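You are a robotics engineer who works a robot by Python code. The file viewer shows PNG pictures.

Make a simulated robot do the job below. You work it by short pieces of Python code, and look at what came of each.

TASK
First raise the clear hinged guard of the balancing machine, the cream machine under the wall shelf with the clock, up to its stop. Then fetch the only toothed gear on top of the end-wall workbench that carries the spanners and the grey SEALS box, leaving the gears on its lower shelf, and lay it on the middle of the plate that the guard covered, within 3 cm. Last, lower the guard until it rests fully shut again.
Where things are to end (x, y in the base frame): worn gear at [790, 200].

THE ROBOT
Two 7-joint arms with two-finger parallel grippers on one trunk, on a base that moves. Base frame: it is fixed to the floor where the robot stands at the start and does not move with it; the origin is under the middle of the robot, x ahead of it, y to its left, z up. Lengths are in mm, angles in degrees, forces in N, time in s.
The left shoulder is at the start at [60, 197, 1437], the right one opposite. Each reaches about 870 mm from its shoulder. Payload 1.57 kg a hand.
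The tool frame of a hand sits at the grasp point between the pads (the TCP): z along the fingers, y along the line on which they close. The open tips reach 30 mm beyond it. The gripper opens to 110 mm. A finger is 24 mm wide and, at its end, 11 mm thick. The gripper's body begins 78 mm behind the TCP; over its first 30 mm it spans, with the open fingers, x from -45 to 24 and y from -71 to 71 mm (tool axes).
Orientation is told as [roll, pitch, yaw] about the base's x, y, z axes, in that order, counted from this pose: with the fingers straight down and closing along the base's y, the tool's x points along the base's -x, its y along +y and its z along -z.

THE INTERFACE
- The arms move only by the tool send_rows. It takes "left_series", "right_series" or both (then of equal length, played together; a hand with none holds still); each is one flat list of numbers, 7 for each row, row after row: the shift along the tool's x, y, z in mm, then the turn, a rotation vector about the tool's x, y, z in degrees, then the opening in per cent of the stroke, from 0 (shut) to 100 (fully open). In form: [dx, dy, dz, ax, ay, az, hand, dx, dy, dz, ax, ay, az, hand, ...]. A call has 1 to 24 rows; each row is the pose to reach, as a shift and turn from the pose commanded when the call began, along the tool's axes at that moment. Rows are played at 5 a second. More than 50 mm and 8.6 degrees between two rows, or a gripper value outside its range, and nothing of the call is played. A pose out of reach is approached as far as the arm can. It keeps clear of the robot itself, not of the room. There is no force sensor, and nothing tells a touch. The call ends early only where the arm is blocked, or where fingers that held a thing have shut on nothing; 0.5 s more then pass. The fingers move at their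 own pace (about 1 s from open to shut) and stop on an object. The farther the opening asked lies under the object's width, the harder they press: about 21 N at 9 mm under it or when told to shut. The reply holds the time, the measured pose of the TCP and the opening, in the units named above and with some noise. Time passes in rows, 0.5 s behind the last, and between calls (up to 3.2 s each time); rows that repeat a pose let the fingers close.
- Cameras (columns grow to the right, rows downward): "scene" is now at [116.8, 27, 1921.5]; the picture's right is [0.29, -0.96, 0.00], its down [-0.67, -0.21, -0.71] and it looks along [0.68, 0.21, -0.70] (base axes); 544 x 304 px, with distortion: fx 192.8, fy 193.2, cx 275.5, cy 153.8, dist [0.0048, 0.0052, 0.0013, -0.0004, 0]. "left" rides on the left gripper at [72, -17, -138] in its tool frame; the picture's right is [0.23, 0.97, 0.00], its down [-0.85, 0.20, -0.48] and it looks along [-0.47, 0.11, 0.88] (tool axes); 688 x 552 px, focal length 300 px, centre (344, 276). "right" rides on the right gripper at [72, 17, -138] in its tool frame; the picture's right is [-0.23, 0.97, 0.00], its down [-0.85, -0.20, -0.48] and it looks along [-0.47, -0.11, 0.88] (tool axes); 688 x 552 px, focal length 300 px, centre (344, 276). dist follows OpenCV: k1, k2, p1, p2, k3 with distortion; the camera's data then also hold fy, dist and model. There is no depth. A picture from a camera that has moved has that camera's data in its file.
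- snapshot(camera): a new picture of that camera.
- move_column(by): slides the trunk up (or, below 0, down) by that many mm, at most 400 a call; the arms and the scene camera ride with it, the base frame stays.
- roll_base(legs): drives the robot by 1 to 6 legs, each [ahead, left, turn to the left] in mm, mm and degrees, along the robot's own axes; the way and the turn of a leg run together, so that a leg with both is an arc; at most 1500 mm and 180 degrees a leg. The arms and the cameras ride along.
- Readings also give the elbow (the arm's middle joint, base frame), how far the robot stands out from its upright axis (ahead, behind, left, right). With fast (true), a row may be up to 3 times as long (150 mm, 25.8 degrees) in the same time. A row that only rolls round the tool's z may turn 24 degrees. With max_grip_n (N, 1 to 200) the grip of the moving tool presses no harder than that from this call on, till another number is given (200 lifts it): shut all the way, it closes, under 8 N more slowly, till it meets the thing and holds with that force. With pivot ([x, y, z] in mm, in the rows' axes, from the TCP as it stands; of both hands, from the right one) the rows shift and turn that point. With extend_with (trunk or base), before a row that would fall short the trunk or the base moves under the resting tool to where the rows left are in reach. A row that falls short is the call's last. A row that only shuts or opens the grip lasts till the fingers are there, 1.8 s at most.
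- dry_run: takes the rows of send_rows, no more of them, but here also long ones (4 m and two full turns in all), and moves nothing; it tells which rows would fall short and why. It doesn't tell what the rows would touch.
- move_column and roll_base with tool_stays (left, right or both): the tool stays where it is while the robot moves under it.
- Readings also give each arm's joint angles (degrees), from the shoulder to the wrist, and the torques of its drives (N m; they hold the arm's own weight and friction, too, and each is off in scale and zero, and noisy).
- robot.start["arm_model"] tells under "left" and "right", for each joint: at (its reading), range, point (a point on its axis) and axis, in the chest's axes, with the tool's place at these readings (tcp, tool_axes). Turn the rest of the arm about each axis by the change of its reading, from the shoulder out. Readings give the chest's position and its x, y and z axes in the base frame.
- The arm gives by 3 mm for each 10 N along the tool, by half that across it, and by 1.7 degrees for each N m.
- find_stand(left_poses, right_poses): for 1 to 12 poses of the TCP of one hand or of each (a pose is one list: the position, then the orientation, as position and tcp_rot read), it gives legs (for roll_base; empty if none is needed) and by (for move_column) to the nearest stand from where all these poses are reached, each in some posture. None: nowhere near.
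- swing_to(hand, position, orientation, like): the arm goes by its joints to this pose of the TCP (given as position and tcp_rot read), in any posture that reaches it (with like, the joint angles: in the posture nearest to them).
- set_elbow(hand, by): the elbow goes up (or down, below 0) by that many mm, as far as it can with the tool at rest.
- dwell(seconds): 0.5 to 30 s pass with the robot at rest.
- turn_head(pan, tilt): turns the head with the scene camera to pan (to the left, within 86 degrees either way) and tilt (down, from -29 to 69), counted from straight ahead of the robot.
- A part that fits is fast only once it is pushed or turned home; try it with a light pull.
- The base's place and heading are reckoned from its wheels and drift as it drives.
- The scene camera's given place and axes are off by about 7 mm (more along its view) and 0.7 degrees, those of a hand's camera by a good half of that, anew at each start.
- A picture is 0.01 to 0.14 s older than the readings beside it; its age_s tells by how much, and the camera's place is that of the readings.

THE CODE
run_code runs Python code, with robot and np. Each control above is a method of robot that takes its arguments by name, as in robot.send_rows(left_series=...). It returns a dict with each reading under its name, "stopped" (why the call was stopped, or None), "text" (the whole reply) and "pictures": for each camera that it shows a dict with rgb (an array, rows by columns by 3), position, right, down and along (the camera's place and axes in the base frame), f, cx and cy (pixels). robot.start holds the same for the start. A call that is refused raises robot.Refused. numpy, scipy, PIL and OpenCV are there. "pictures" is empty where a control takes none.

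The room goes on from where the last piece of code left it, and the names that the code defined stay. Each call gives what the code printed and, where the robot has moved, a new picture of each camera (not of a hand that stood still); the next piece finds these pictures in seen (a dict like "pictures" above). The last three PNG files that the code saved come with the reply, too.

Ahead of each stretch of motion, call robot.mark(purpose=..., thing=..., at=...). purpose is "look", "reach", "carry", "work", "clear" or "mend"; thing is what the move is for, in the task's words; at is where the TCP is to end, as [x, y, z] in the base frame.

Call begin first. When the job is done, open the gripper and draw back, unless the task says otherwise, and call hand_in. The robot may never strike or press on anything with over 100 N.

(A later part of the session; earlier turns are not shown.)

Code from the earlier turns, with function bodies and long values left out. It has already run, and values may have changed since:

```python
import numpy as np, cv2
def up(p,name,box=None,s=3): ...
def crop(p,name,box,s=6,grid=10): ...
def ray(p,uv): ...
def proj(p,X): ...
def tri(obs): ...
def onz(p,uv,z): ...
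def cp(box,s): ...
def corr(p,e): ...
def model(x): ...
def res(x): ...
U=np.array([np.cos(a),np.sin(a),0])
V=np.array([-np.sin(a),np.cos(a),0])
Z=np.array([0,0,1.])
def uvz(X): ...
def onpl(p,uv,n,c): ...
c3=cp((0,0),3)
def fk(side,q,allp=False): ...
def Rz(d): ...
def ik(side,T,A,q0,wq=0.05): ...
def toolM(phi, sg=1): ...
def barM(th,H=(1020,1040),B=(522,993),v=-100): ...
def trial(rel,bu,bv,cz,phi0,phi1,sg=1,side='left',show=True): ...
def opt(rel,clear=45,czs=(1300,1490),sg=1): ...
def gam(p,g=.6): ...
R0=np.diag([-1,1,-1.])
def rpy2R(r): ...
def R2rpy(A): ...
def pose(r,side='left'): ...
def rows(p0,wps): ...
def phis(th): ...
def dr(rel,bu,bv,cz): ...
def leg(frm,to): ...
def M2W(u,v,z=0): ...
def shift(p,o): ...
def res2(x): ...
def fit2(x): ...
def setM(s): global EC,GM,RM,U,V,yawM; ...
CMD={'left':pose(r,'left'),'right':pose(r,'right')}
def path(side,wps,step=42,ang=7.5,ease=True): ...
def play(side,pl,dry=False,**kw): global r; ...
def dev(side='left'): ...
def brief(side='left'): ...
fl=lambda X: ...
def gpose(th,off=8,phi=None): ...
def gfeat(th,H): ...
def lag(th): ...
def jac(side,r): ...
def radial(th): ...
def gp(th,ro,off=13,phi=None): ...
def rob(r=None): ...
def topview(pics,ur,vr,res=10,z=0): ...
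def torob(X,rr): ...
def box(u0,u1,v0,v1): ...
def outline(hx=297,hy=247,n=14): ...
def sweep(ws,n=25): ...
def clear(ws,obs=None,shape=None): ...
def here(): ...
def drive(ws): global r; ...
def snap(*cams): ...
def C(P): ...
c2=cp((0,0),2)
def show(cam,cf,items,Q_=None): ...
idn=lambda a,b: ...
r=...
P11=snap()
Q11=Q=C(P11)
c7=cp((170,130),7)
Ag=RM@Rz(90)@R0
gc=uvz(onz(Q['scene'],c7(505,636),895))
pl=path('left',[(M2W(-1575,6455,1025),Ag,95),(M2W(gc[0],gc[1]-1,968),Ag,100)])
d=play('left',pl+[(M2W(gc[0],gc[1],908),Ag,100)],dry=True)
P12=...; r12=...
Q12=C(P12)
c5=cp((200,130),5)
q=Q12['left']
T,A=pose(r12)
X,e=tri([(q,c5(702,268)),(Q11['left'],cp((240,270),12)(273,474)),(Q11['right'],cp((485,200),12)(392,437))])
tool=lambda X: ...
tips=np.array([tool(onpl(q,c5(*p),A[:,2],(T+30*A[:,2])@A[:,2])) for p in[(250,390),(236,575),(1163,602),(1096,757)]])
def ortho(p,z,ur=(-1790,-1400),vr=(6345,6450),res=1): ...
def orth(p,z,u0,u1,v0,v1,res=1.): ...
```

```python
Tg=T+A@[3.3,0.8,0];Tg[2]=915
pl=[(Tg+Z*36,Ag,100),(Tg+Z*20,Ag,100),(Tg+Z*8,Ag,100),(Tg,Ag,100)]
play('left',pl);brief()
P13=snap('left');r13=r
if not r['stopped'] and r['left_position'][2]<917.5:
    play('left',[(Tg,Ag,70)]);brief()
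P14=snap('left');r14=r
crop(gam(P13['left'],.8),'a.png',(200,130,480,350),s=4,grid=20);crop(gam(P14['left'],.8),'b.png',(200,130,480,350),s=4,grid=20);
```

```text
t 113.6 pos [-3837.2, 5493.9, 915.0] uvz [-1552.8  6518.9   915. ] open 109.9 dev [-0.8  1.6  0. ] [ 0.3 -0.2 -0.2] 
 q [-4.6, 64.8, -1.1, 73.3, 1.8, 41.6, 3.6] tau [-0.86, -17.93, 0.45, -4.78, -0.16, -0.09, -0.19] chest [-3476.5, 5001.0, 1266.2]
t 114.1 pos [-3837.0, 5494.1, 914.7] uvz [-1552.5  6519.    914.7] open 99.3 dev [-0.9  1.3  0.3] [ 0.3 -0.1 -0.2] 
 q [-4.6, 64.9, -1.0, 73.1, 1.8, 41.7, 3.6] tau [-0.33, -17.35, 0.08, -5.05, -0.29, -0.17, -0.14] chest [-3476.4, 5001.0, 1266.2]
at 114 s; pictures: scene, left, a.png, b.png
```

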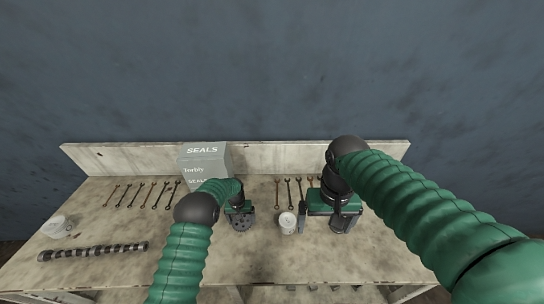

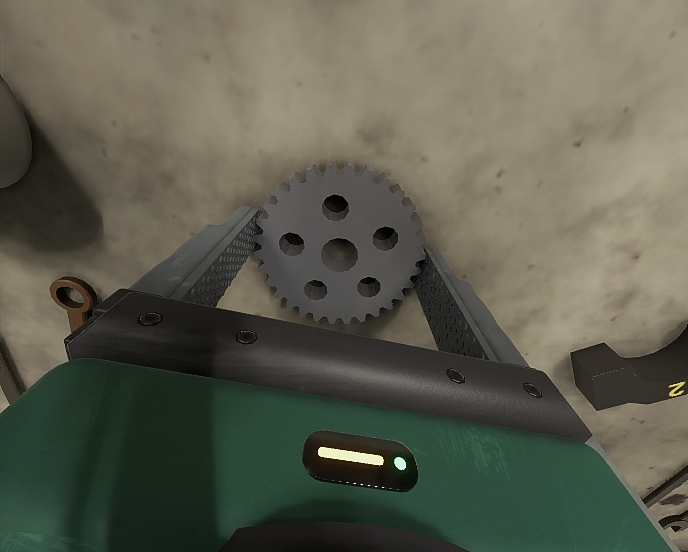

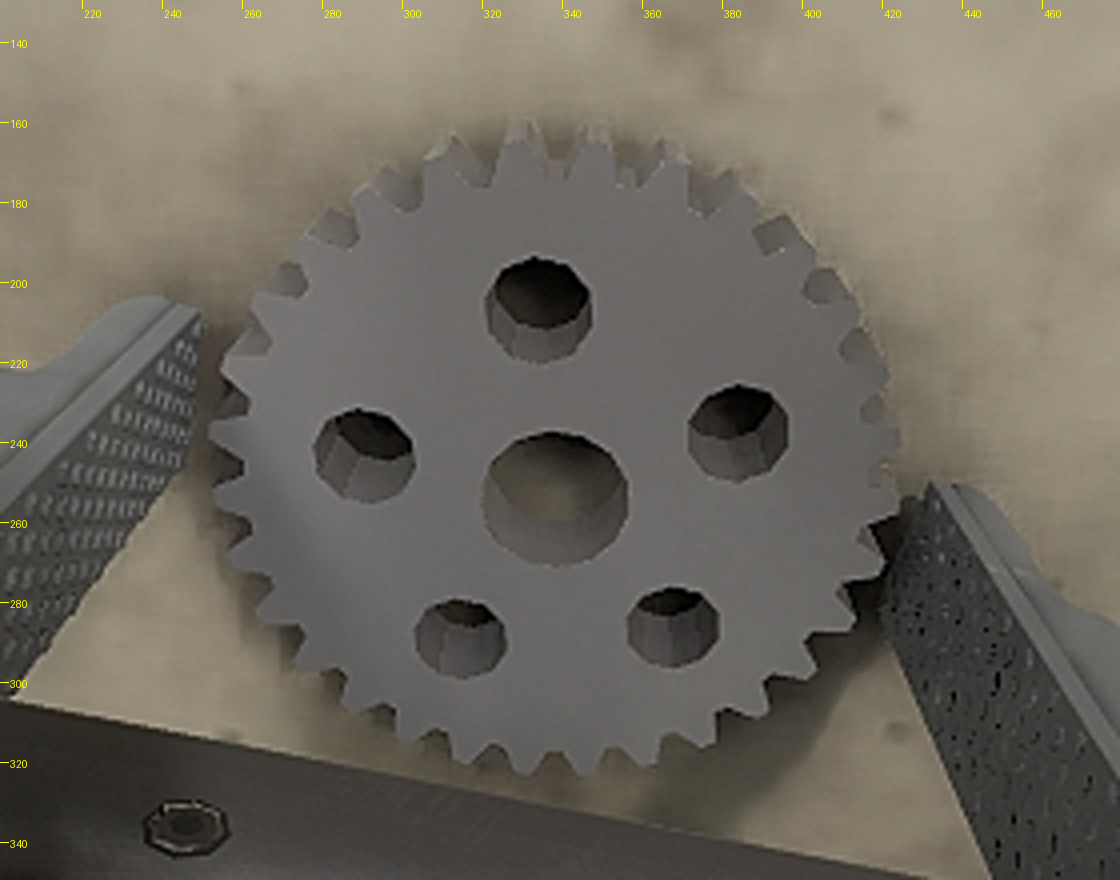

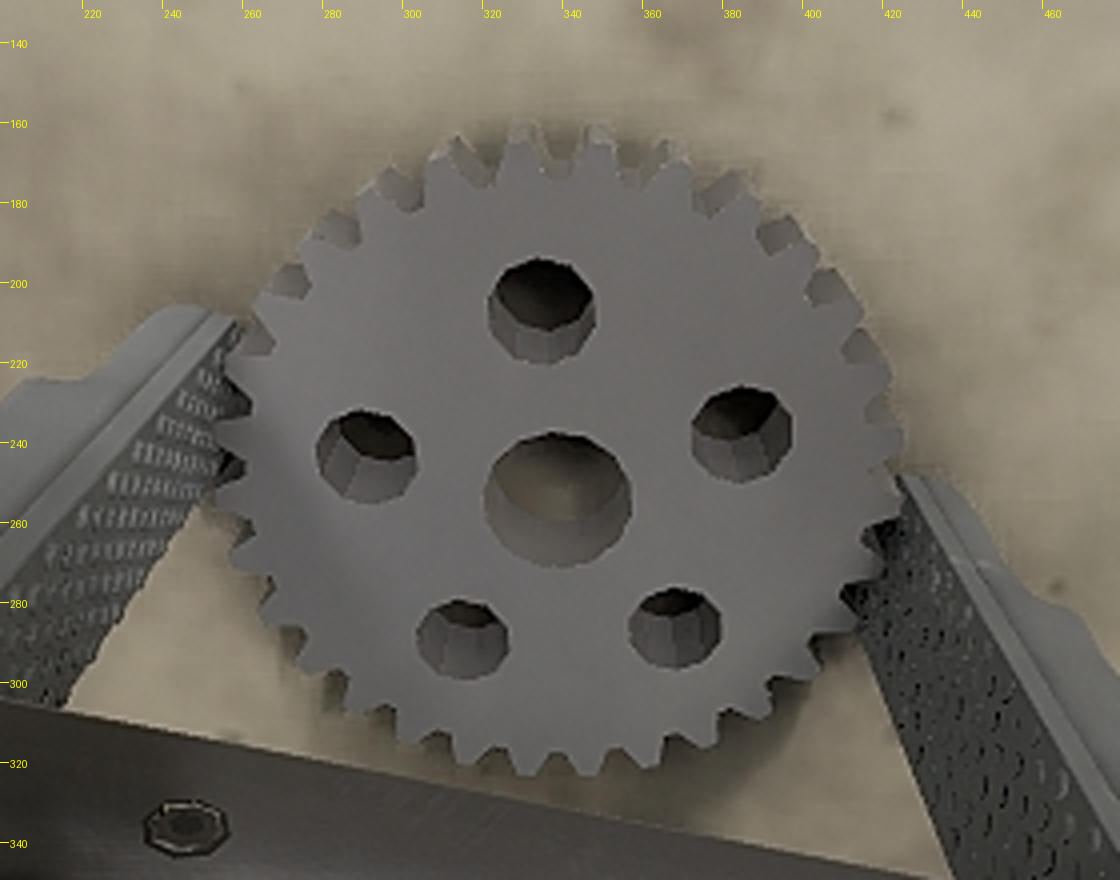

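```python
c4=cp((200,130),4);q=C(P14)['left'];T,A=pose(r14)
for d_ in(14,17,20,23):
    f=lambda p:tool(onpl(q,c4(*p),A[:,2],(T+d_*A[:,2])@A[:,2]))
    H=np.array([f(p) for p in[(542,311),(742,434),(675,628),(463,639),(367,457)]]).mean(0)
    rim=np.array([f(p) for p in[(213,434),(216,497),(904,435),(901,500),(526,776),(589,776),(520,140),(600,141)]])
    print(d_,H,np.linalg.norm(rim-H,axis=1).mean().round(2))
q13=C(P13)['left']
for a_,b_ in zip([(702,268),(899,395),(835,600),(620,613),(528,418)],[(539,310),(738,433),(673,627),(461,638),(365,456)]):print(uvz(tri([(Q12['left'],c5(*a_)),(q13,c4(*b_))])[0]))
```

```text
14 [ 1.4 -1.5 14. ] 49.58
17 [ 0.  -1.3 17. ] 50.52
20 [-1.4 -1.  20. ] 51.47
23 [-2.7 -0.7 23. ] 52.42
[-1541.1  6485.1   921.6]
[-1568.6  6494.5   920.7]
[-1569.3  6525.7   916.1]
[-1541.   6536.3   913. ]
[-1523.5  6511.1   914.4]
at 114 s; pictures: none, as the robot has not moved
```

```python
o,Rb=rob();Tc=o+Rb@[405,180,1105];Ac=Rb@R0
robot.mark(purpose='carry',thing='worn gear',at=[790.,200.,955.])
pl=[(Tg+Z*6,Ag,70),(Tg+Z*20,Ag,70),(Tg+Z*42,Ag,70)]
sv=CMD['left'];CMD['left']=(Tg+Z*42,Ag);pl2=path('left',[(Tg+Z*110-V*35,Ag,70),(Tc,Ac,70)],step=36);CMD['left']=sv
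play('left',pl+pl2);brief()
P15=snap('left');crop(gam(P15['left'],.8),'a.png',(200,130,480,350),s=4,grid=20);
```

```text
t 116.8 pos [-3794.4, 5314.6, 1104.9] uvz [-1578.8  6336.4  1104.9] open 99.3 dev [-0.8  2.7  0.1] [-0.3 -0.   0. ] 
 q [-4.4, 15.0, -2.0, 123.5, 0.5, 41.5, 2.3] tau [-0.58, -10.82, 0.29, -7.11, -0.25, 0.16, -0.1] chest [-3478.4, 5000.2, 1266.7]
at 117 s; pictures: scene, left, a.png
```

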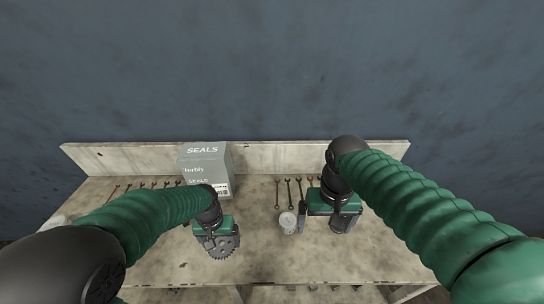

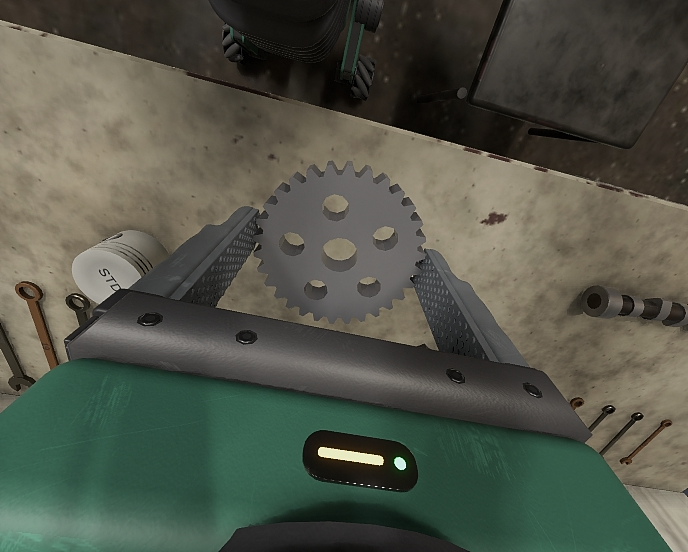

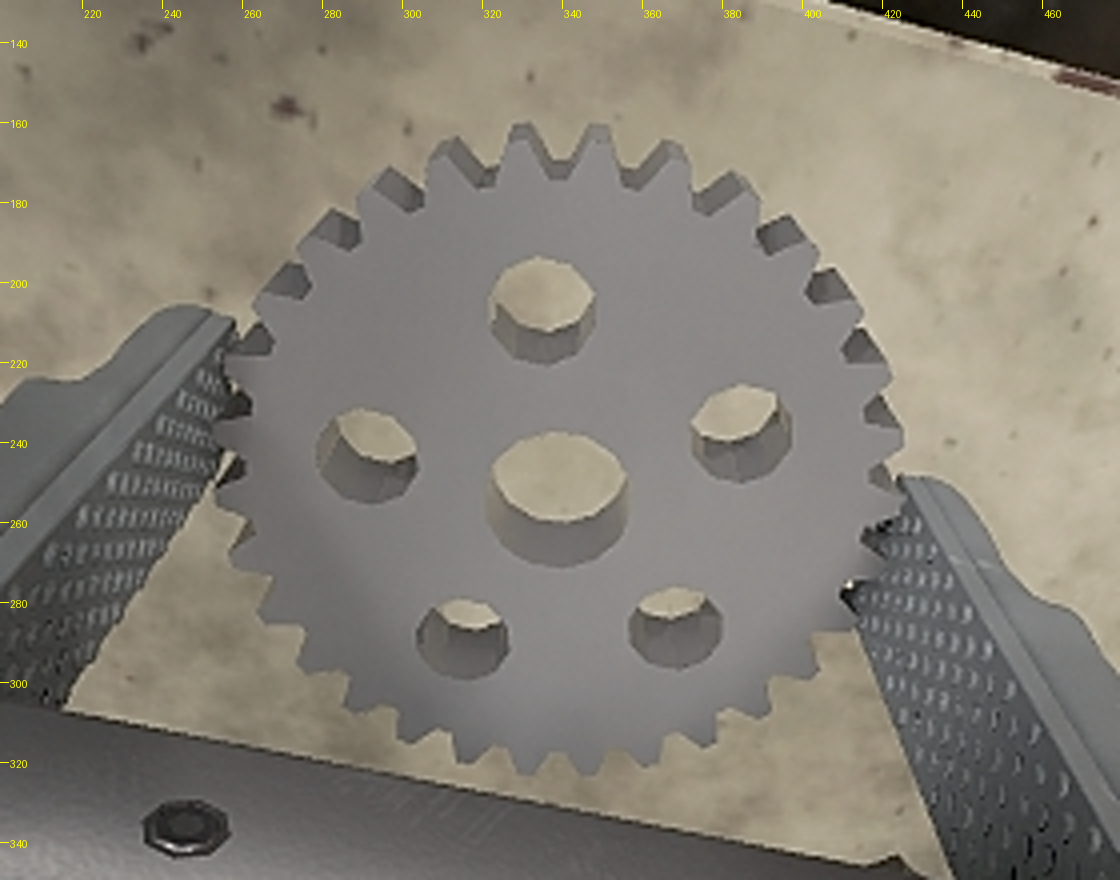

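```python
OBS={'head':box(-1660,-1450,3290,3480),'head2':box(-1580,-1380,3600,3860),'chair':box(-2290,-1790,5735,6200),'cream':box(-1080,320,4560,5570),'gtable':box(-3500,-2262,3280,3900),'bench':box(-2520,-680,6278,6900)}
W5=[(-1480,5330,90),(-1800,4950,180),(-2010,4450,-89)]
ca_=clear([here()]+W5);print(ca_)
if min(v[0] for v in ca_.values())>45:
    robot.mark(purpose='carry',thing='worn gear',at=[790.,200.,955.])
    r=robot.move_column(by=220)
    drive(W5)
    P16=snap();print(r['left_opening']);up(gam(P16['scene'],.75),'a.png',s=3);up(gam(P16['left'],.7),'b.png',s=2);up(gam(P16['right'],.7),'c.png',s=2)
```

```text
{'head': (684, -2010, 4450, 271), 'head2': (347, -2010, 4450, 271), 'chair': (77, -1467, 5430, 90), 'cream': (82, -1406, 5879, 90), 'gtable': (249, -2010, 4450, 271), 'bench': (50, -1399, 5929, 90)}
[[-599.6, 78.6, 0.43], [-47.1, 549.8, 90.0], [560.9, 223.4, 91.0]]
stopped None at [-2029.5, 4458.6, -92.33] t 131.6 [454.0, 327.0, 296.0, 296.0]
99.3
at 132 s; pictures: scene, right, left, a.png, b.png, c.png
```

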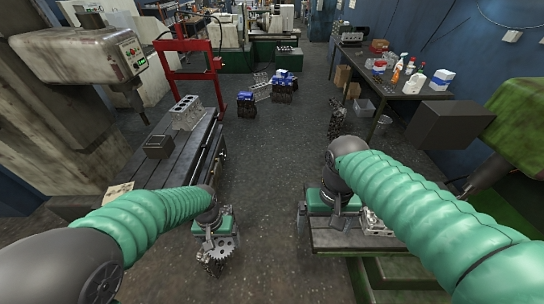

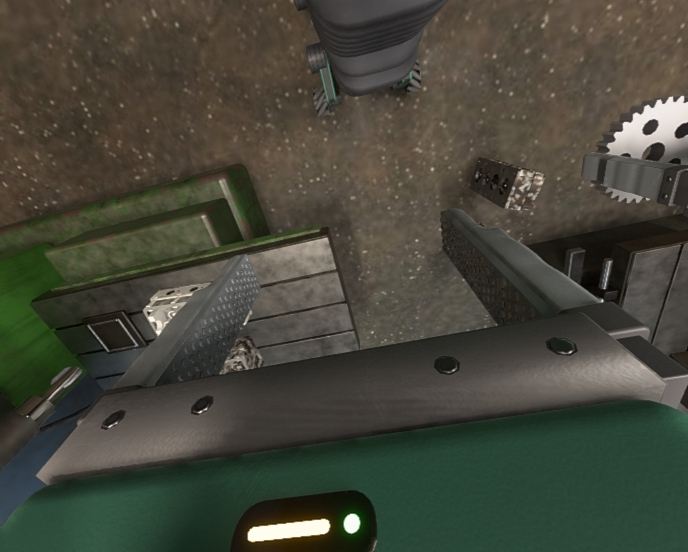

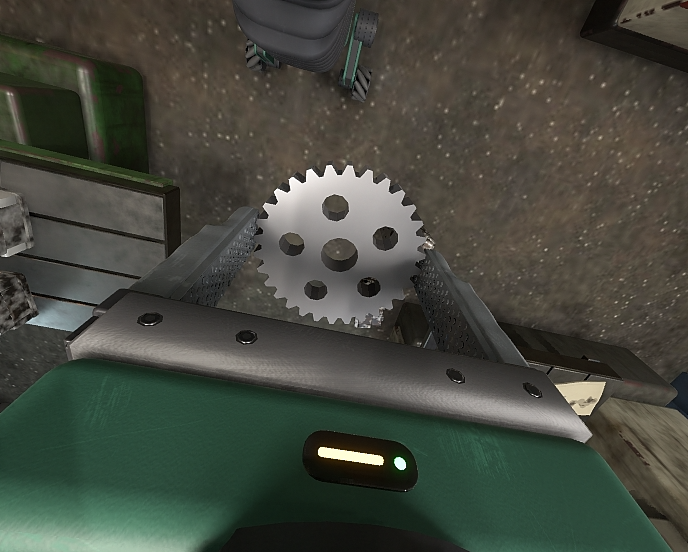

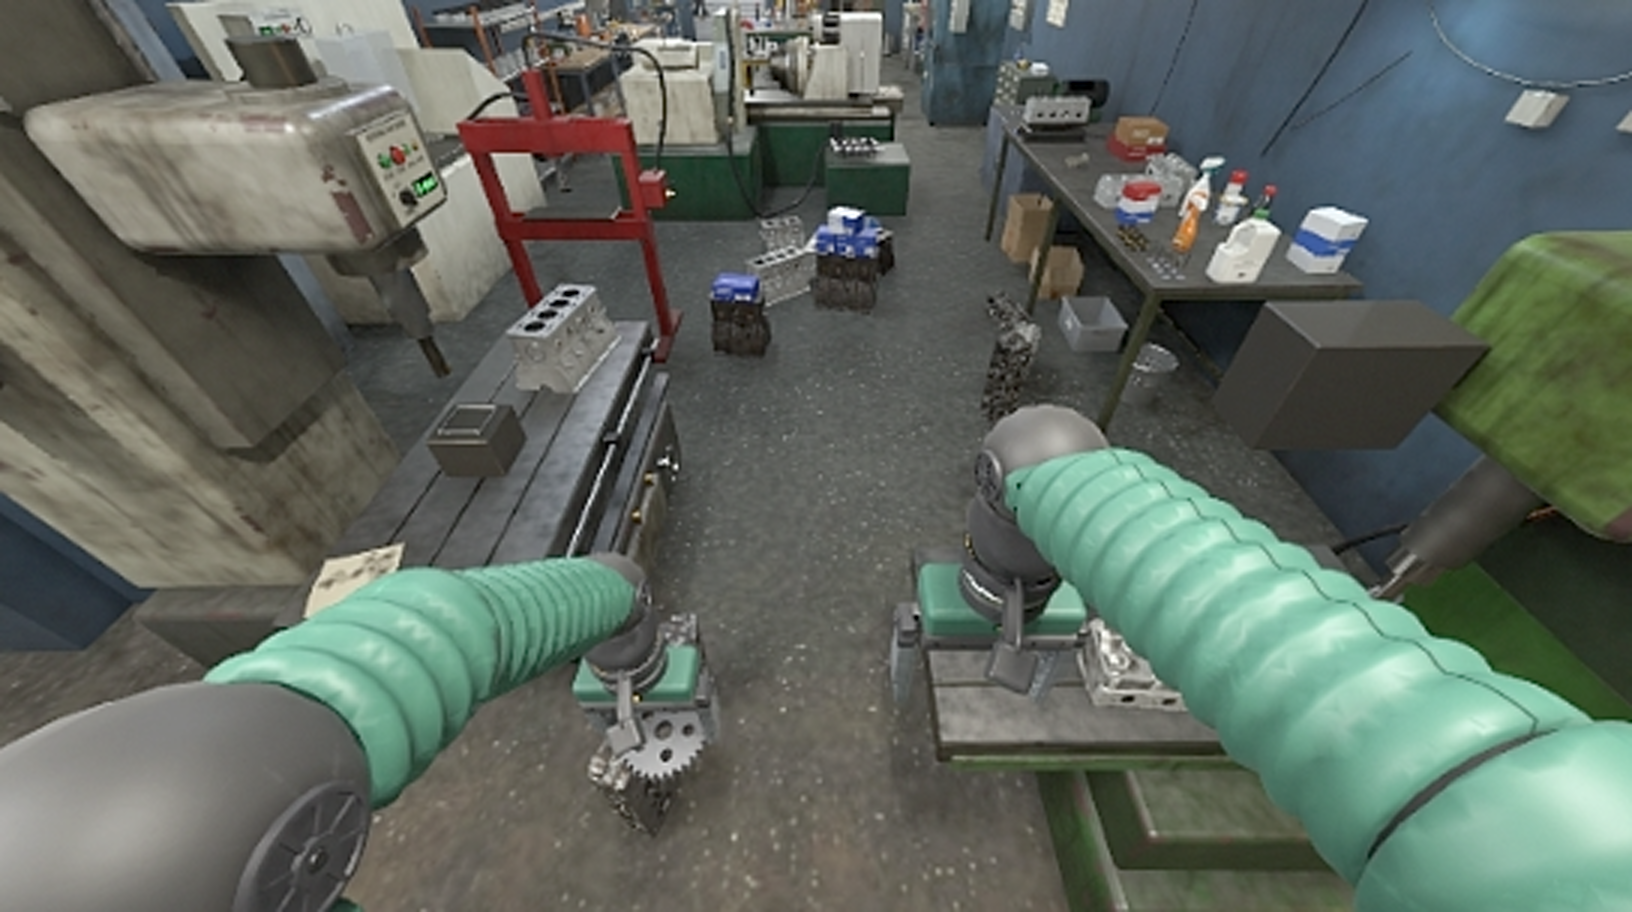

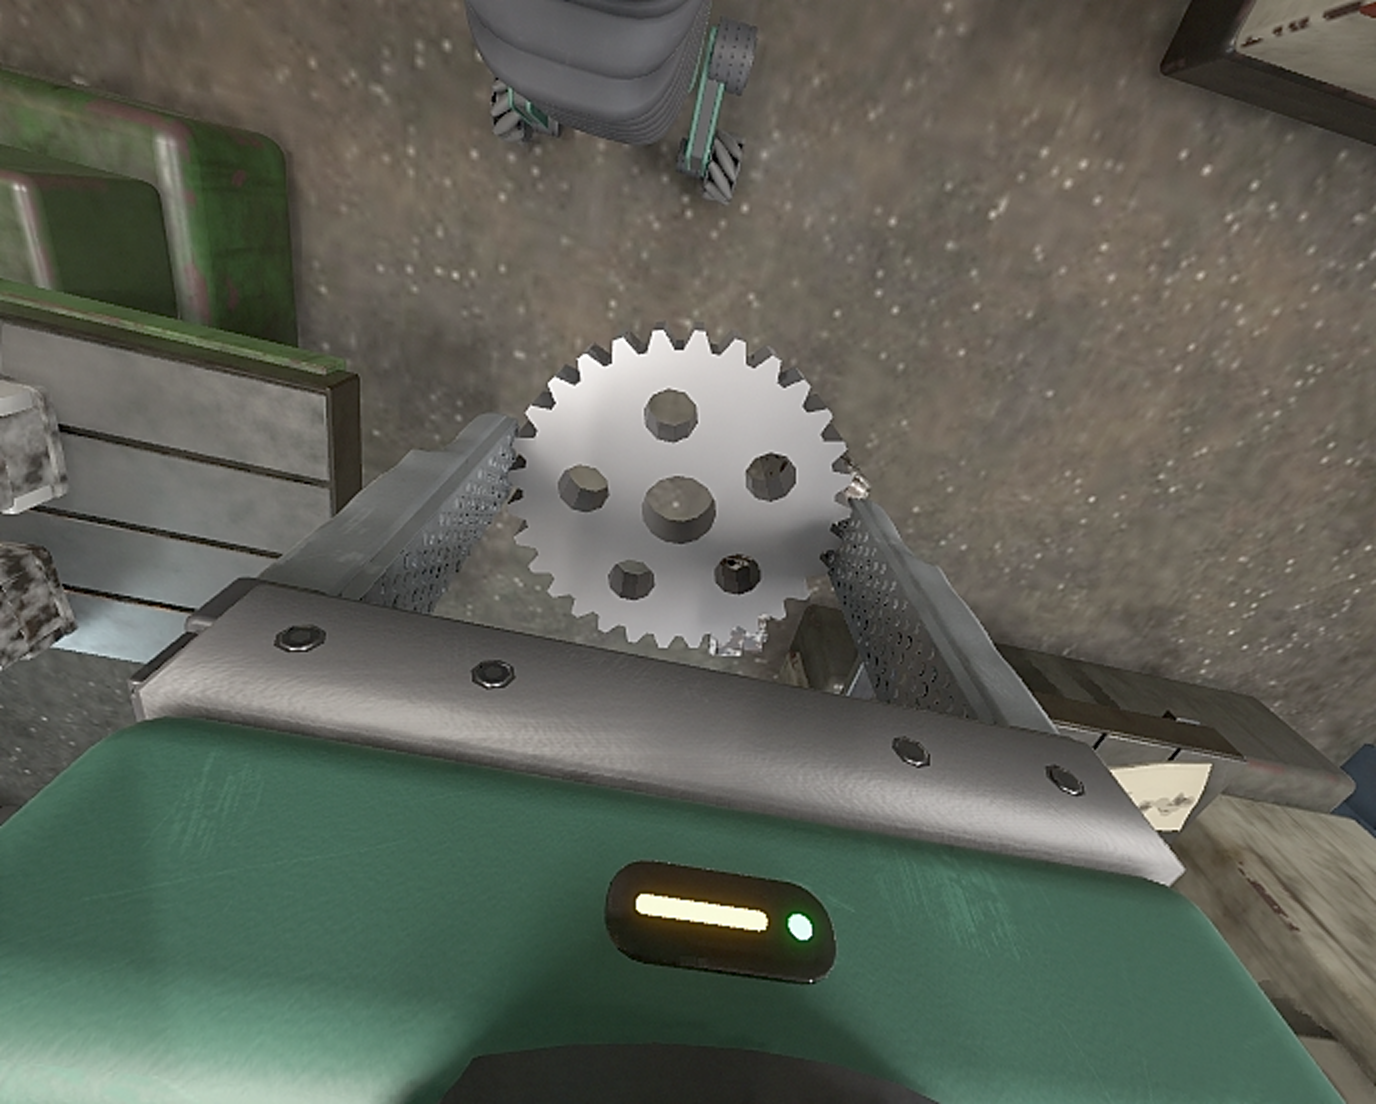

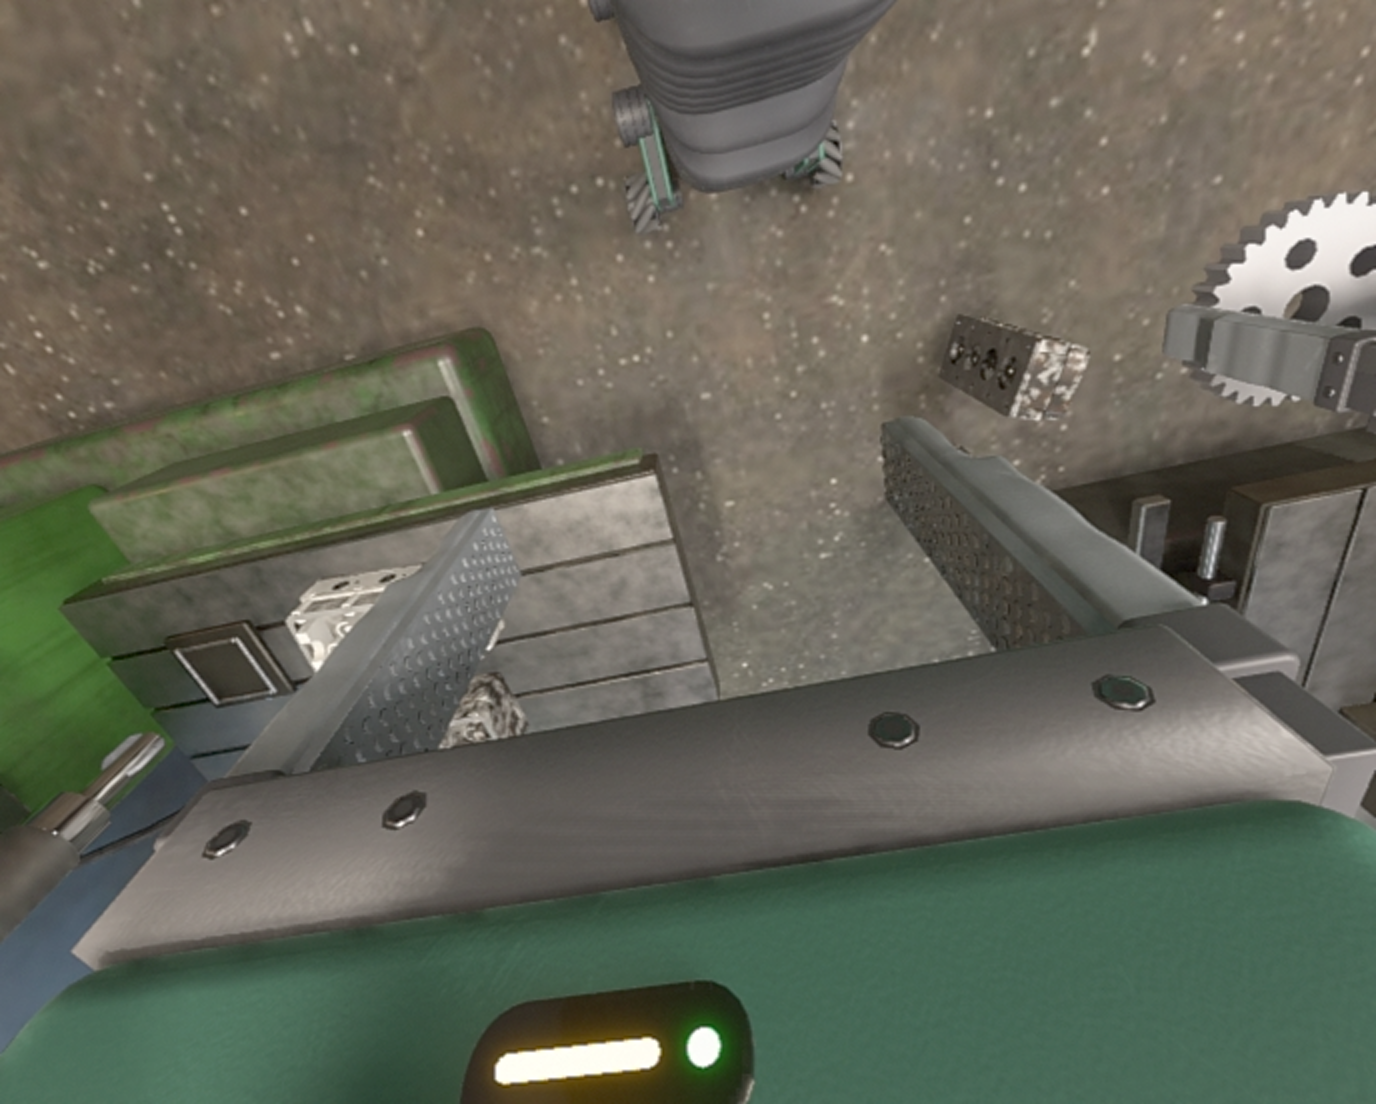

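```python
Q=C(P16)
X,e=tri([(Q['right'],c2(657,474)),(Q['left'],c2(327,394)),(Q['scene'],c3(941,744))]);print('gtable F',uvz(X),e)
show('right',c2,[('gtable edge',(718,695),X[2]),('head2',(958,315),0),('head2',(938,373),0)])
show('scene',c3,[('head1',(716,735),0),('head1top',(697,617),400),('foot2',(668,358),0),('blk',(762,356),0),('blk',(714,350),0),('table NL',(648,322),603),('machine',(466,322),0),('hd up',(985,420),0)])
show('left',c2,[('cream',(1162,72),0)])
```

```text
gtable F [-2305.2  3827.3   681.1] [2.9, 0.5, 3.3]
right gtable edge [-2325.2  3328.4   681.1]
right head2 [-1549.2  3788.9     0. ]
right head2 [-1609.5  3656.      0. ]
scene head1 [-1703.6  3504.      0. ]
scene head1top [-1678.1  3308.5   400. ]
scene foot2 [-1186.4  1175.6     0. ]
scene blk [-1773.3  1180.8     0. ]
scene blk [-1464.9  1095.4     0. ]
scene table NL [-1302.9  1817.5   603. ]
scene machine [254.6 656.9  -0. ]
scene hd up [-3016.1  1886.      0. ]
left cream [-1037.   4541.8     0. ]
at 132 s; pictures: none, as the robot has not moved
```

```python
OM=np.zeros(3)
def uvz(X): return RM.T@(np.array(X,float)-OM)
def M2W(u,v,z=0): return RM@np.array([u,v,z],float)+OM
def rereg(pairs):
    "pairs: (map uv, uv as now measured)"
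    global RM,OM,yawM,U,V
    a_=np.array([p[0] for p in pairs],float);b_=np.array([p[1] for p in pairs],float)
    a0,b0=a_-a_.mean(0),b_-b_.mean(0)
    th=np.degrees(np.arctan2((a0[:,0]*b0[:,1]-a0[:,1]*b0[:,0]).sum(),(a0*b0).sum()))
    t=b_.mean(0)-Rz(th)[:2,:2]@a_.mean(0);print('rot',round(th,2),'res',(a_@Rz(th)[:2,:2].T+t-b_).round().tolist())
    OM=OM+RM@[t[0],t[1],0];yawM+=th;RM=Rz(yawM);U,V=RM[:,0],RM[:,1];print('now at',[float(x) for x in here()])
rereg([((-1174.6,1880.6),(-1302.9,1817.5)),((-1292,1171),(-1465,1095)),((-1609,1232),(-1773,1181)),((-1007,1280),(-1186,1176)),((-2901,1895),(-3016,1886)),((500,790),(255,657))])
h=here();e_=np.array(h[:2])+1900*np.array([np.cos(np.radians(h[2])),np.sin(np.radians(h[2]))])
OBS={'foot1':box(-235,-148,680,1287),'foot2':box(-1010,-920,665,1287),'mill':box(-1480,215,2130,3250),'blk':box(-1680,-1285,900,1240),'hd':box(-3050,-2880,1700,1920),'table':box(-1180,-510,1875,3500)}
W6=[(e_[0]+8,e_[1],h[2]),(-1620,1680,0)]
ca_=clear([h]+W6);print(W6,ca_)
if min(v[0] for v in ca_.values())>100:
    drive(W6)
    P17=snap();print(r['left_opening']);up(gam(P17['scene'],.75),'a.png',s=3);up(gam(P17['left'],.7),'b.png',s=2);up(gam(P17['right'],.7),'c.png',s=2)
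```

```text
rot -2.7 res [[-15.0, -14.0], [-4.0, 6.0], [-10.0, -4.0], [7.0, 20.0], [-26.0, 14.0], [48.0, -21.0]]
now at [-2010.1, 4498.8, -89.63]
[(np.float64(-1989.8304206368161), np.float64(2598.8396168808545), np.float64(-89.63)), (-1620, 1680, 0)] {'foot1': (1098, -1620, 1680, 0), 'foot2': (345, -1620, 1680, 0), 'mill': (160, -1955, 1981, -37), 'blk': (193, -1620, 1680, 0), 'hd': (530, -1976, 2021, -41), 'table': (143, -1620, 1680, 0)}
[[1900.1, 8.0, 0.0], [1009.8, -434.1, 89.63]]
Traceback (most recent call last):
  File "code51", line 19, in <module>
    drive(W6)
    ~~~~~^^^^
  File "code33", line 9, in drive
    r=robot.roll_base(legs=lg);print('stopped',r['stopped'],'at',[float(x) for x in here()],'t',r['t'],r['stands out'])
Refused: 1900.1 is not a number from -1500 to 1500
at 132 s; pictures: none, as the robot has not moved
```

```python
W6=[(-2000,3350,h[2]),(-1992,2200,h[2]),(-1620,1680,0)]
ca_=clear([h]+W6);print(ca_)
if min(v[0] for v in ca_.values())>100:
    drive(W6)
    P17=snap();print(r['left_opening']);up(gam(P17['scene'],.75),'a.png',s=3);up(gam(P17['left'],.7),'b.png',s=2);up(gam(P17['right'],.7),'c.png',s=2)
```

```text
{'foot1': (1098, -1620, 1680, 0), 'foot2': (345, -1620, 1680, 0), 'mill': (203, -1620, 1680, 0), 'blk': (159, -1759, 1728, -19), 'hd': (564, -1944, 1913, -52), 'table': (143, -1620, 1680, 0)}
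[[1148.8, 2.7, 0.0], [1150.0, 0.6, 0.0], [699.6, -118.4, 89.63]]
stopped None at [-1629.2, 1689.0, -0.83] t 147.0 [451.0, 326.0, 308.0, 293.0]
99.3
at 147 s; pictures: scene, right, left, a.png, b.png, c.png
```

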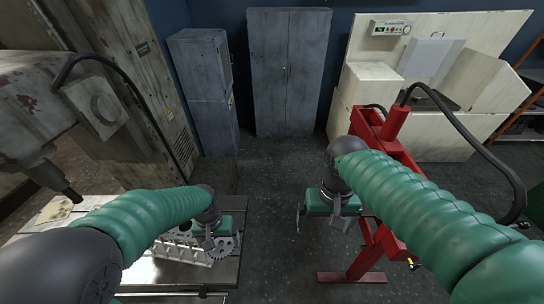

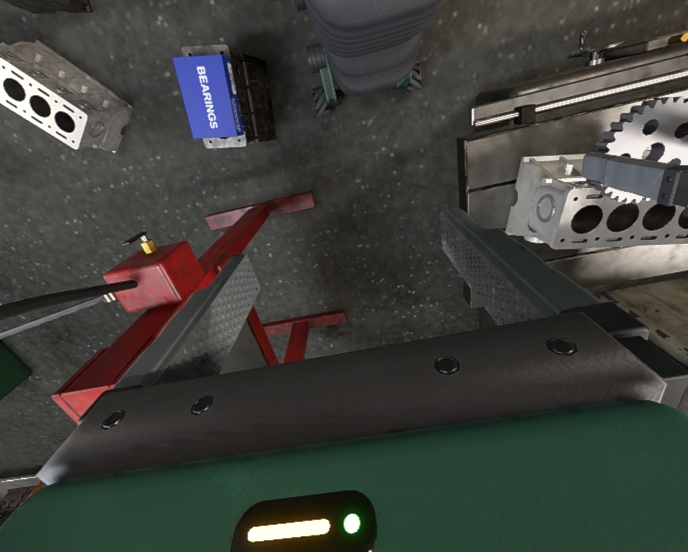

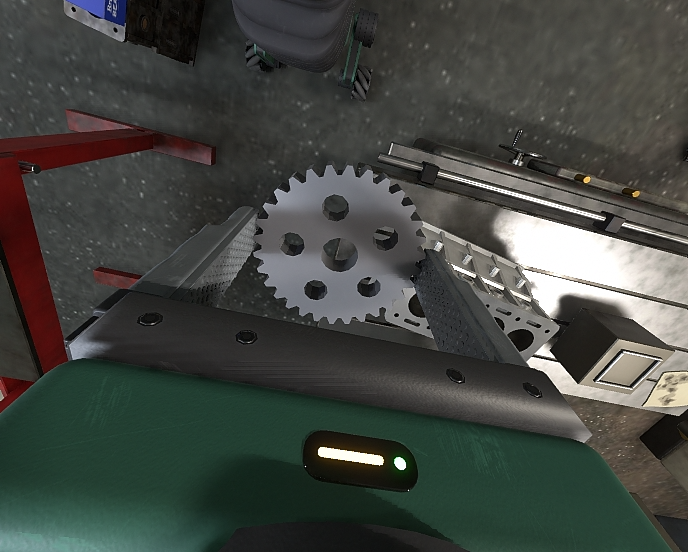

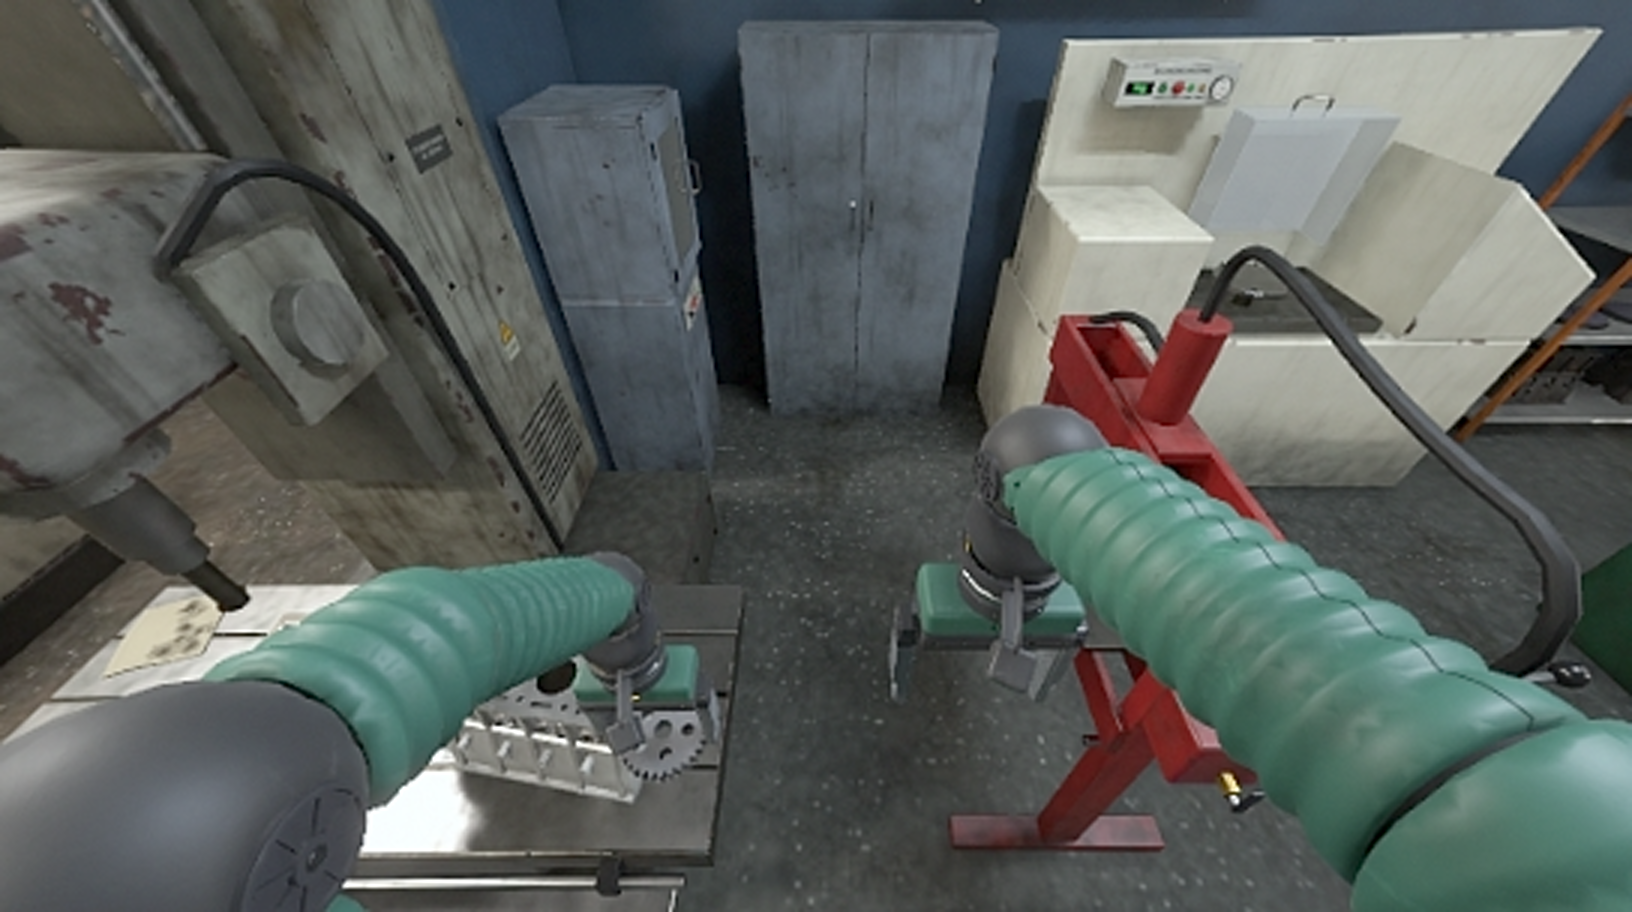

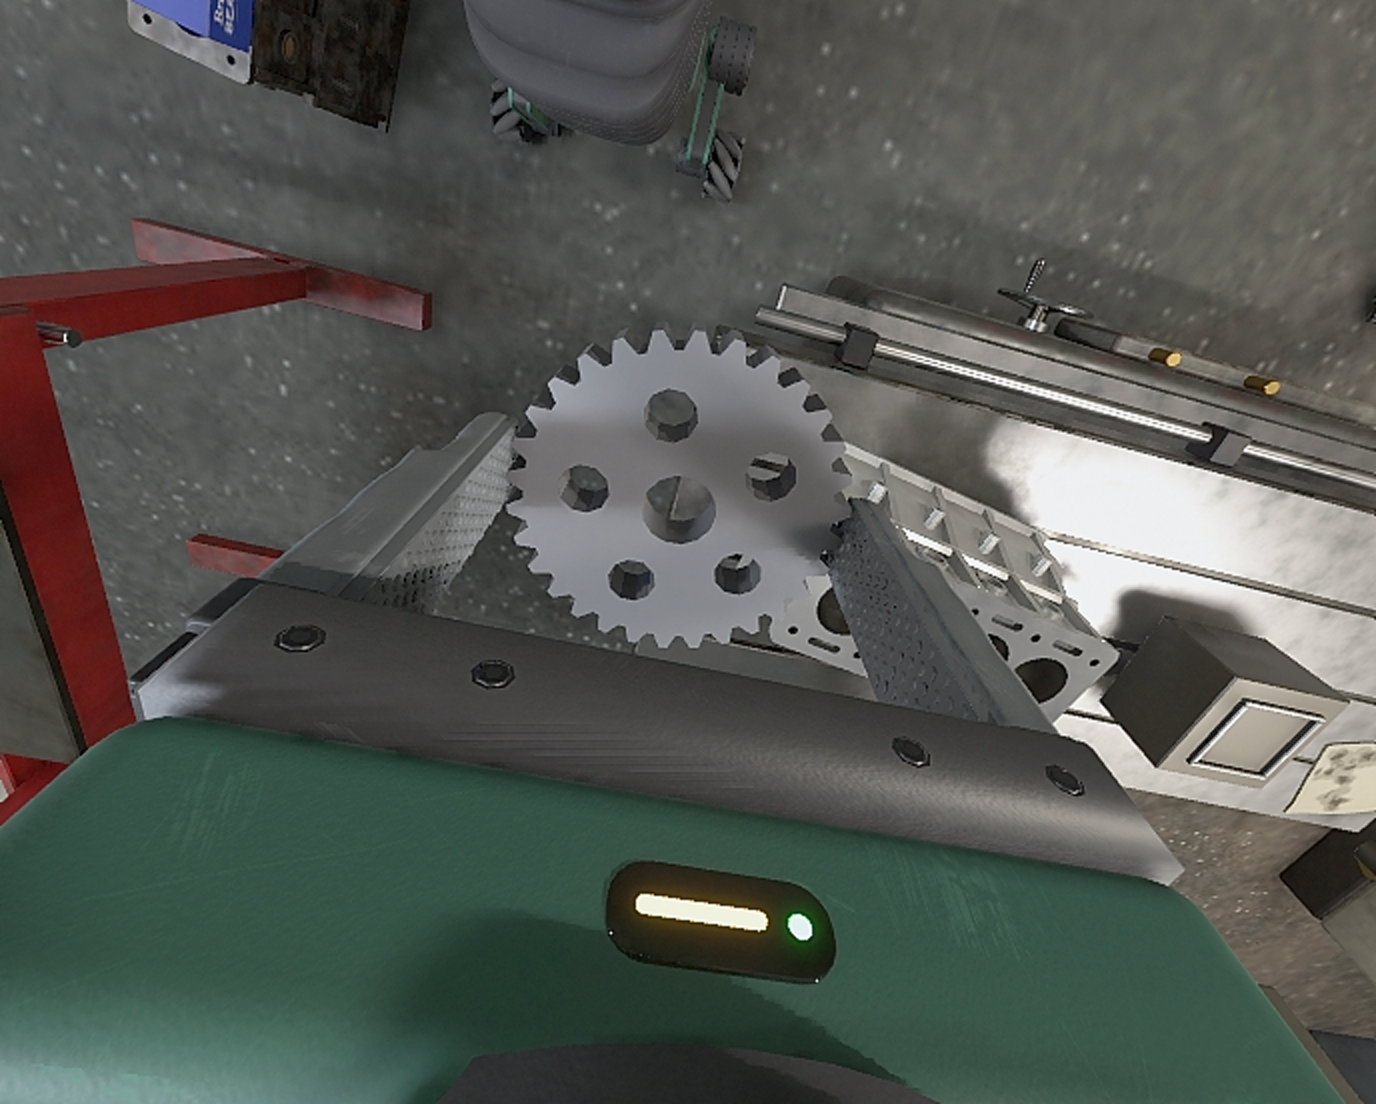

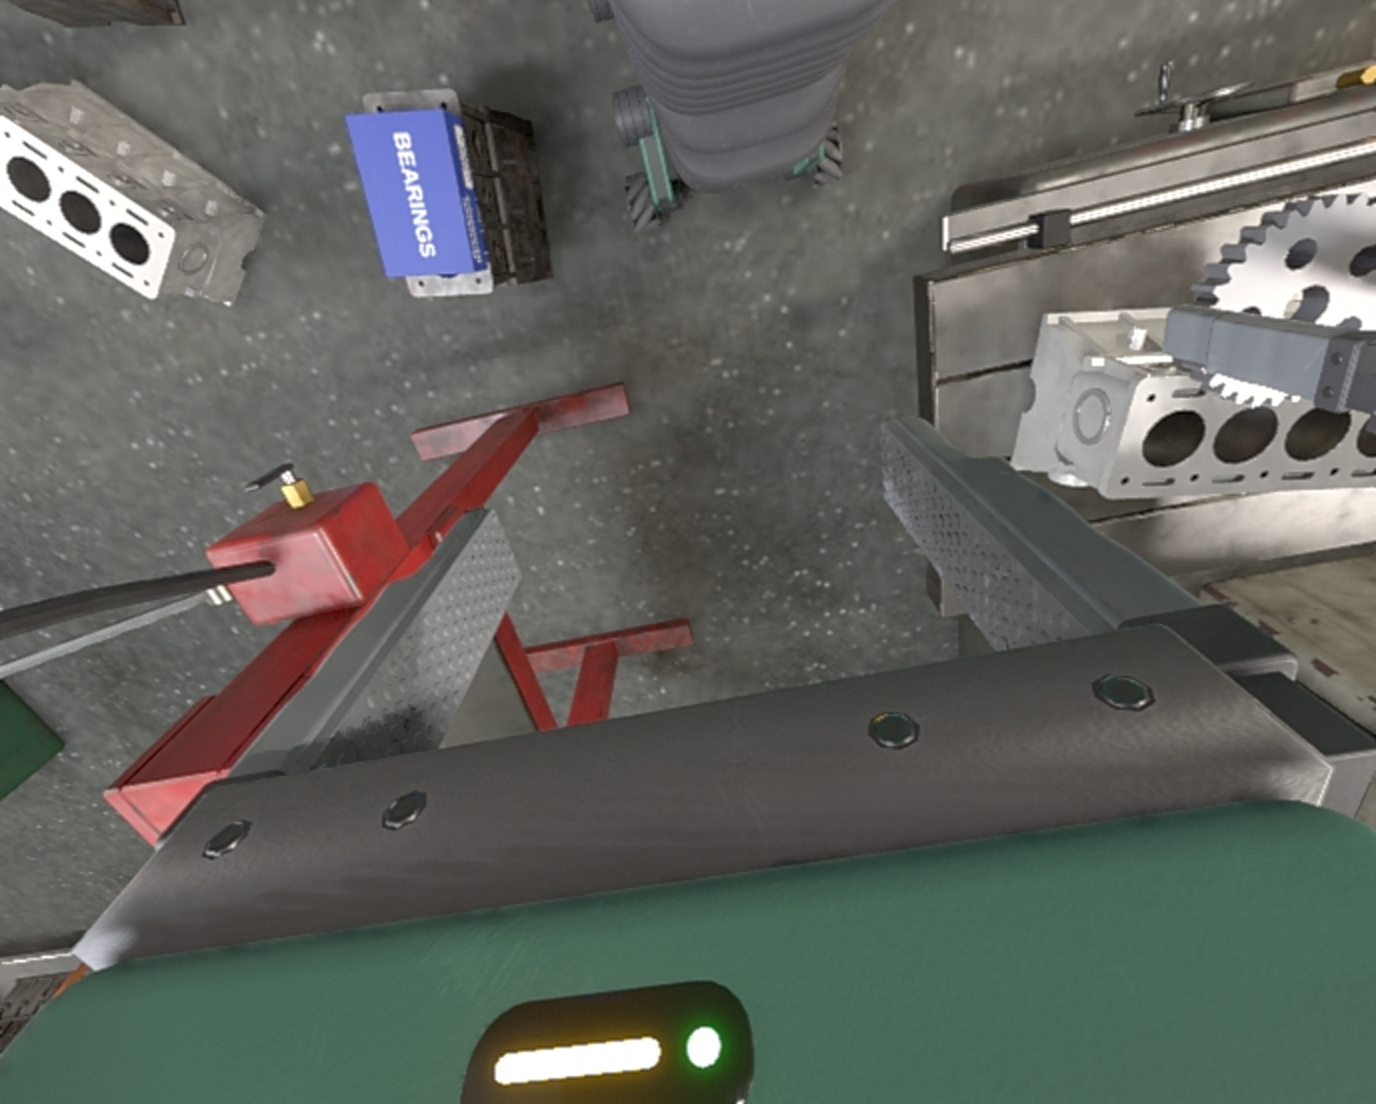

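```python
Q=C(P17)
m=lambda cam,cf,q,z:uvz(onz(Q[cam],cf(*q),z))[:2]
prs=[((-123,1283),m('right',c2,(693,644),40)),((-903,1283),m('right',c2,(630,412),40)),((-903,1283),m('left',c2,(423,329),40)),((-903,686),m('right',c2,(420,460),40)),((-903,686),m('left',c2,(138,260),40)),((-123,686),m('left',c2,(190,561),40)),((-903,1283),m('scene',c3,(950,815),40)),((503,-1060),m('scene',c3,(1398,487),0))]
rereg(prs[:-1]);print(m('scene',c3,(1398,487),0),m('scene',c3,(715,852),603),m('scene',c3,(745,586),603))
OBS={'machine':box(500,1200,-1070,792),'foot1':box(-210,-122,684,1285),'foot2':box(-990,-902,684,1285),'mill':box(-1400,245,2130,3250),'blk':box(-1660,-1265,900,1245),'cab':box(540,1100,2230,2900)}
OBS2={'table':box(-1160,-480,1875,3500),'press':box(-1000,-125,880,1110)}
W7=[(-1330,1635,0),(-140,1630,0),(215,1270,-90)]
ca_,cb_=clear([here()]+W7),clear([here()]+W7,OBS2,outline(240,150));print(ca_,cb_)
if min(v[0] for v in list(ca_.values())+list(cb_.values()))>60:
    drive(W7)
    P18=snap();print(r['left_opening']);up(gam(P18['scene'],.75),'a.png',s=3);up(gam(P18['left'],.7),'b.png',s=2);up(gam(P18['right'],.7),'c.png',s=2)
```

```text
rot -1.35 res [[-4.0, -5.0], [3.0, -7.0], [2.0, 2.0], [2.0, 2.0], [-6.0, 6.0], [3.0, 6.0], [1.0, -5.0]]
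now at [-1596.4, 1651.6, 0.52]
[  524.2 -1076.2] [-1136.3  1878.1] [-494.1 1888.8]
{'machine': (185, 215, 1270, -90), 'foot1': (88, 189, 1407, -68), 'foot2': (100, -735, 1632, 0), 'mill': (185, 18, 1592, -26), 'blk': (142, -983, 1634, 0), 'cab': (502, -93, 1627, -8)} {'table': (85, -1408, 1640, 0), 'press': (190, 215, 1270, -90)}
[[266.3, -17.8, -0.52], [1190.0, -5.0, 0.0], [561.6, -3.9, -90.0]]
stopped None at [191.5, 1272.3, -90.58] t 158.2 [455.0, 314.0, 298.0, 302.0]
99.3
at 158 s; pictures: scene, right, left, a.png, b.png, c.png
```

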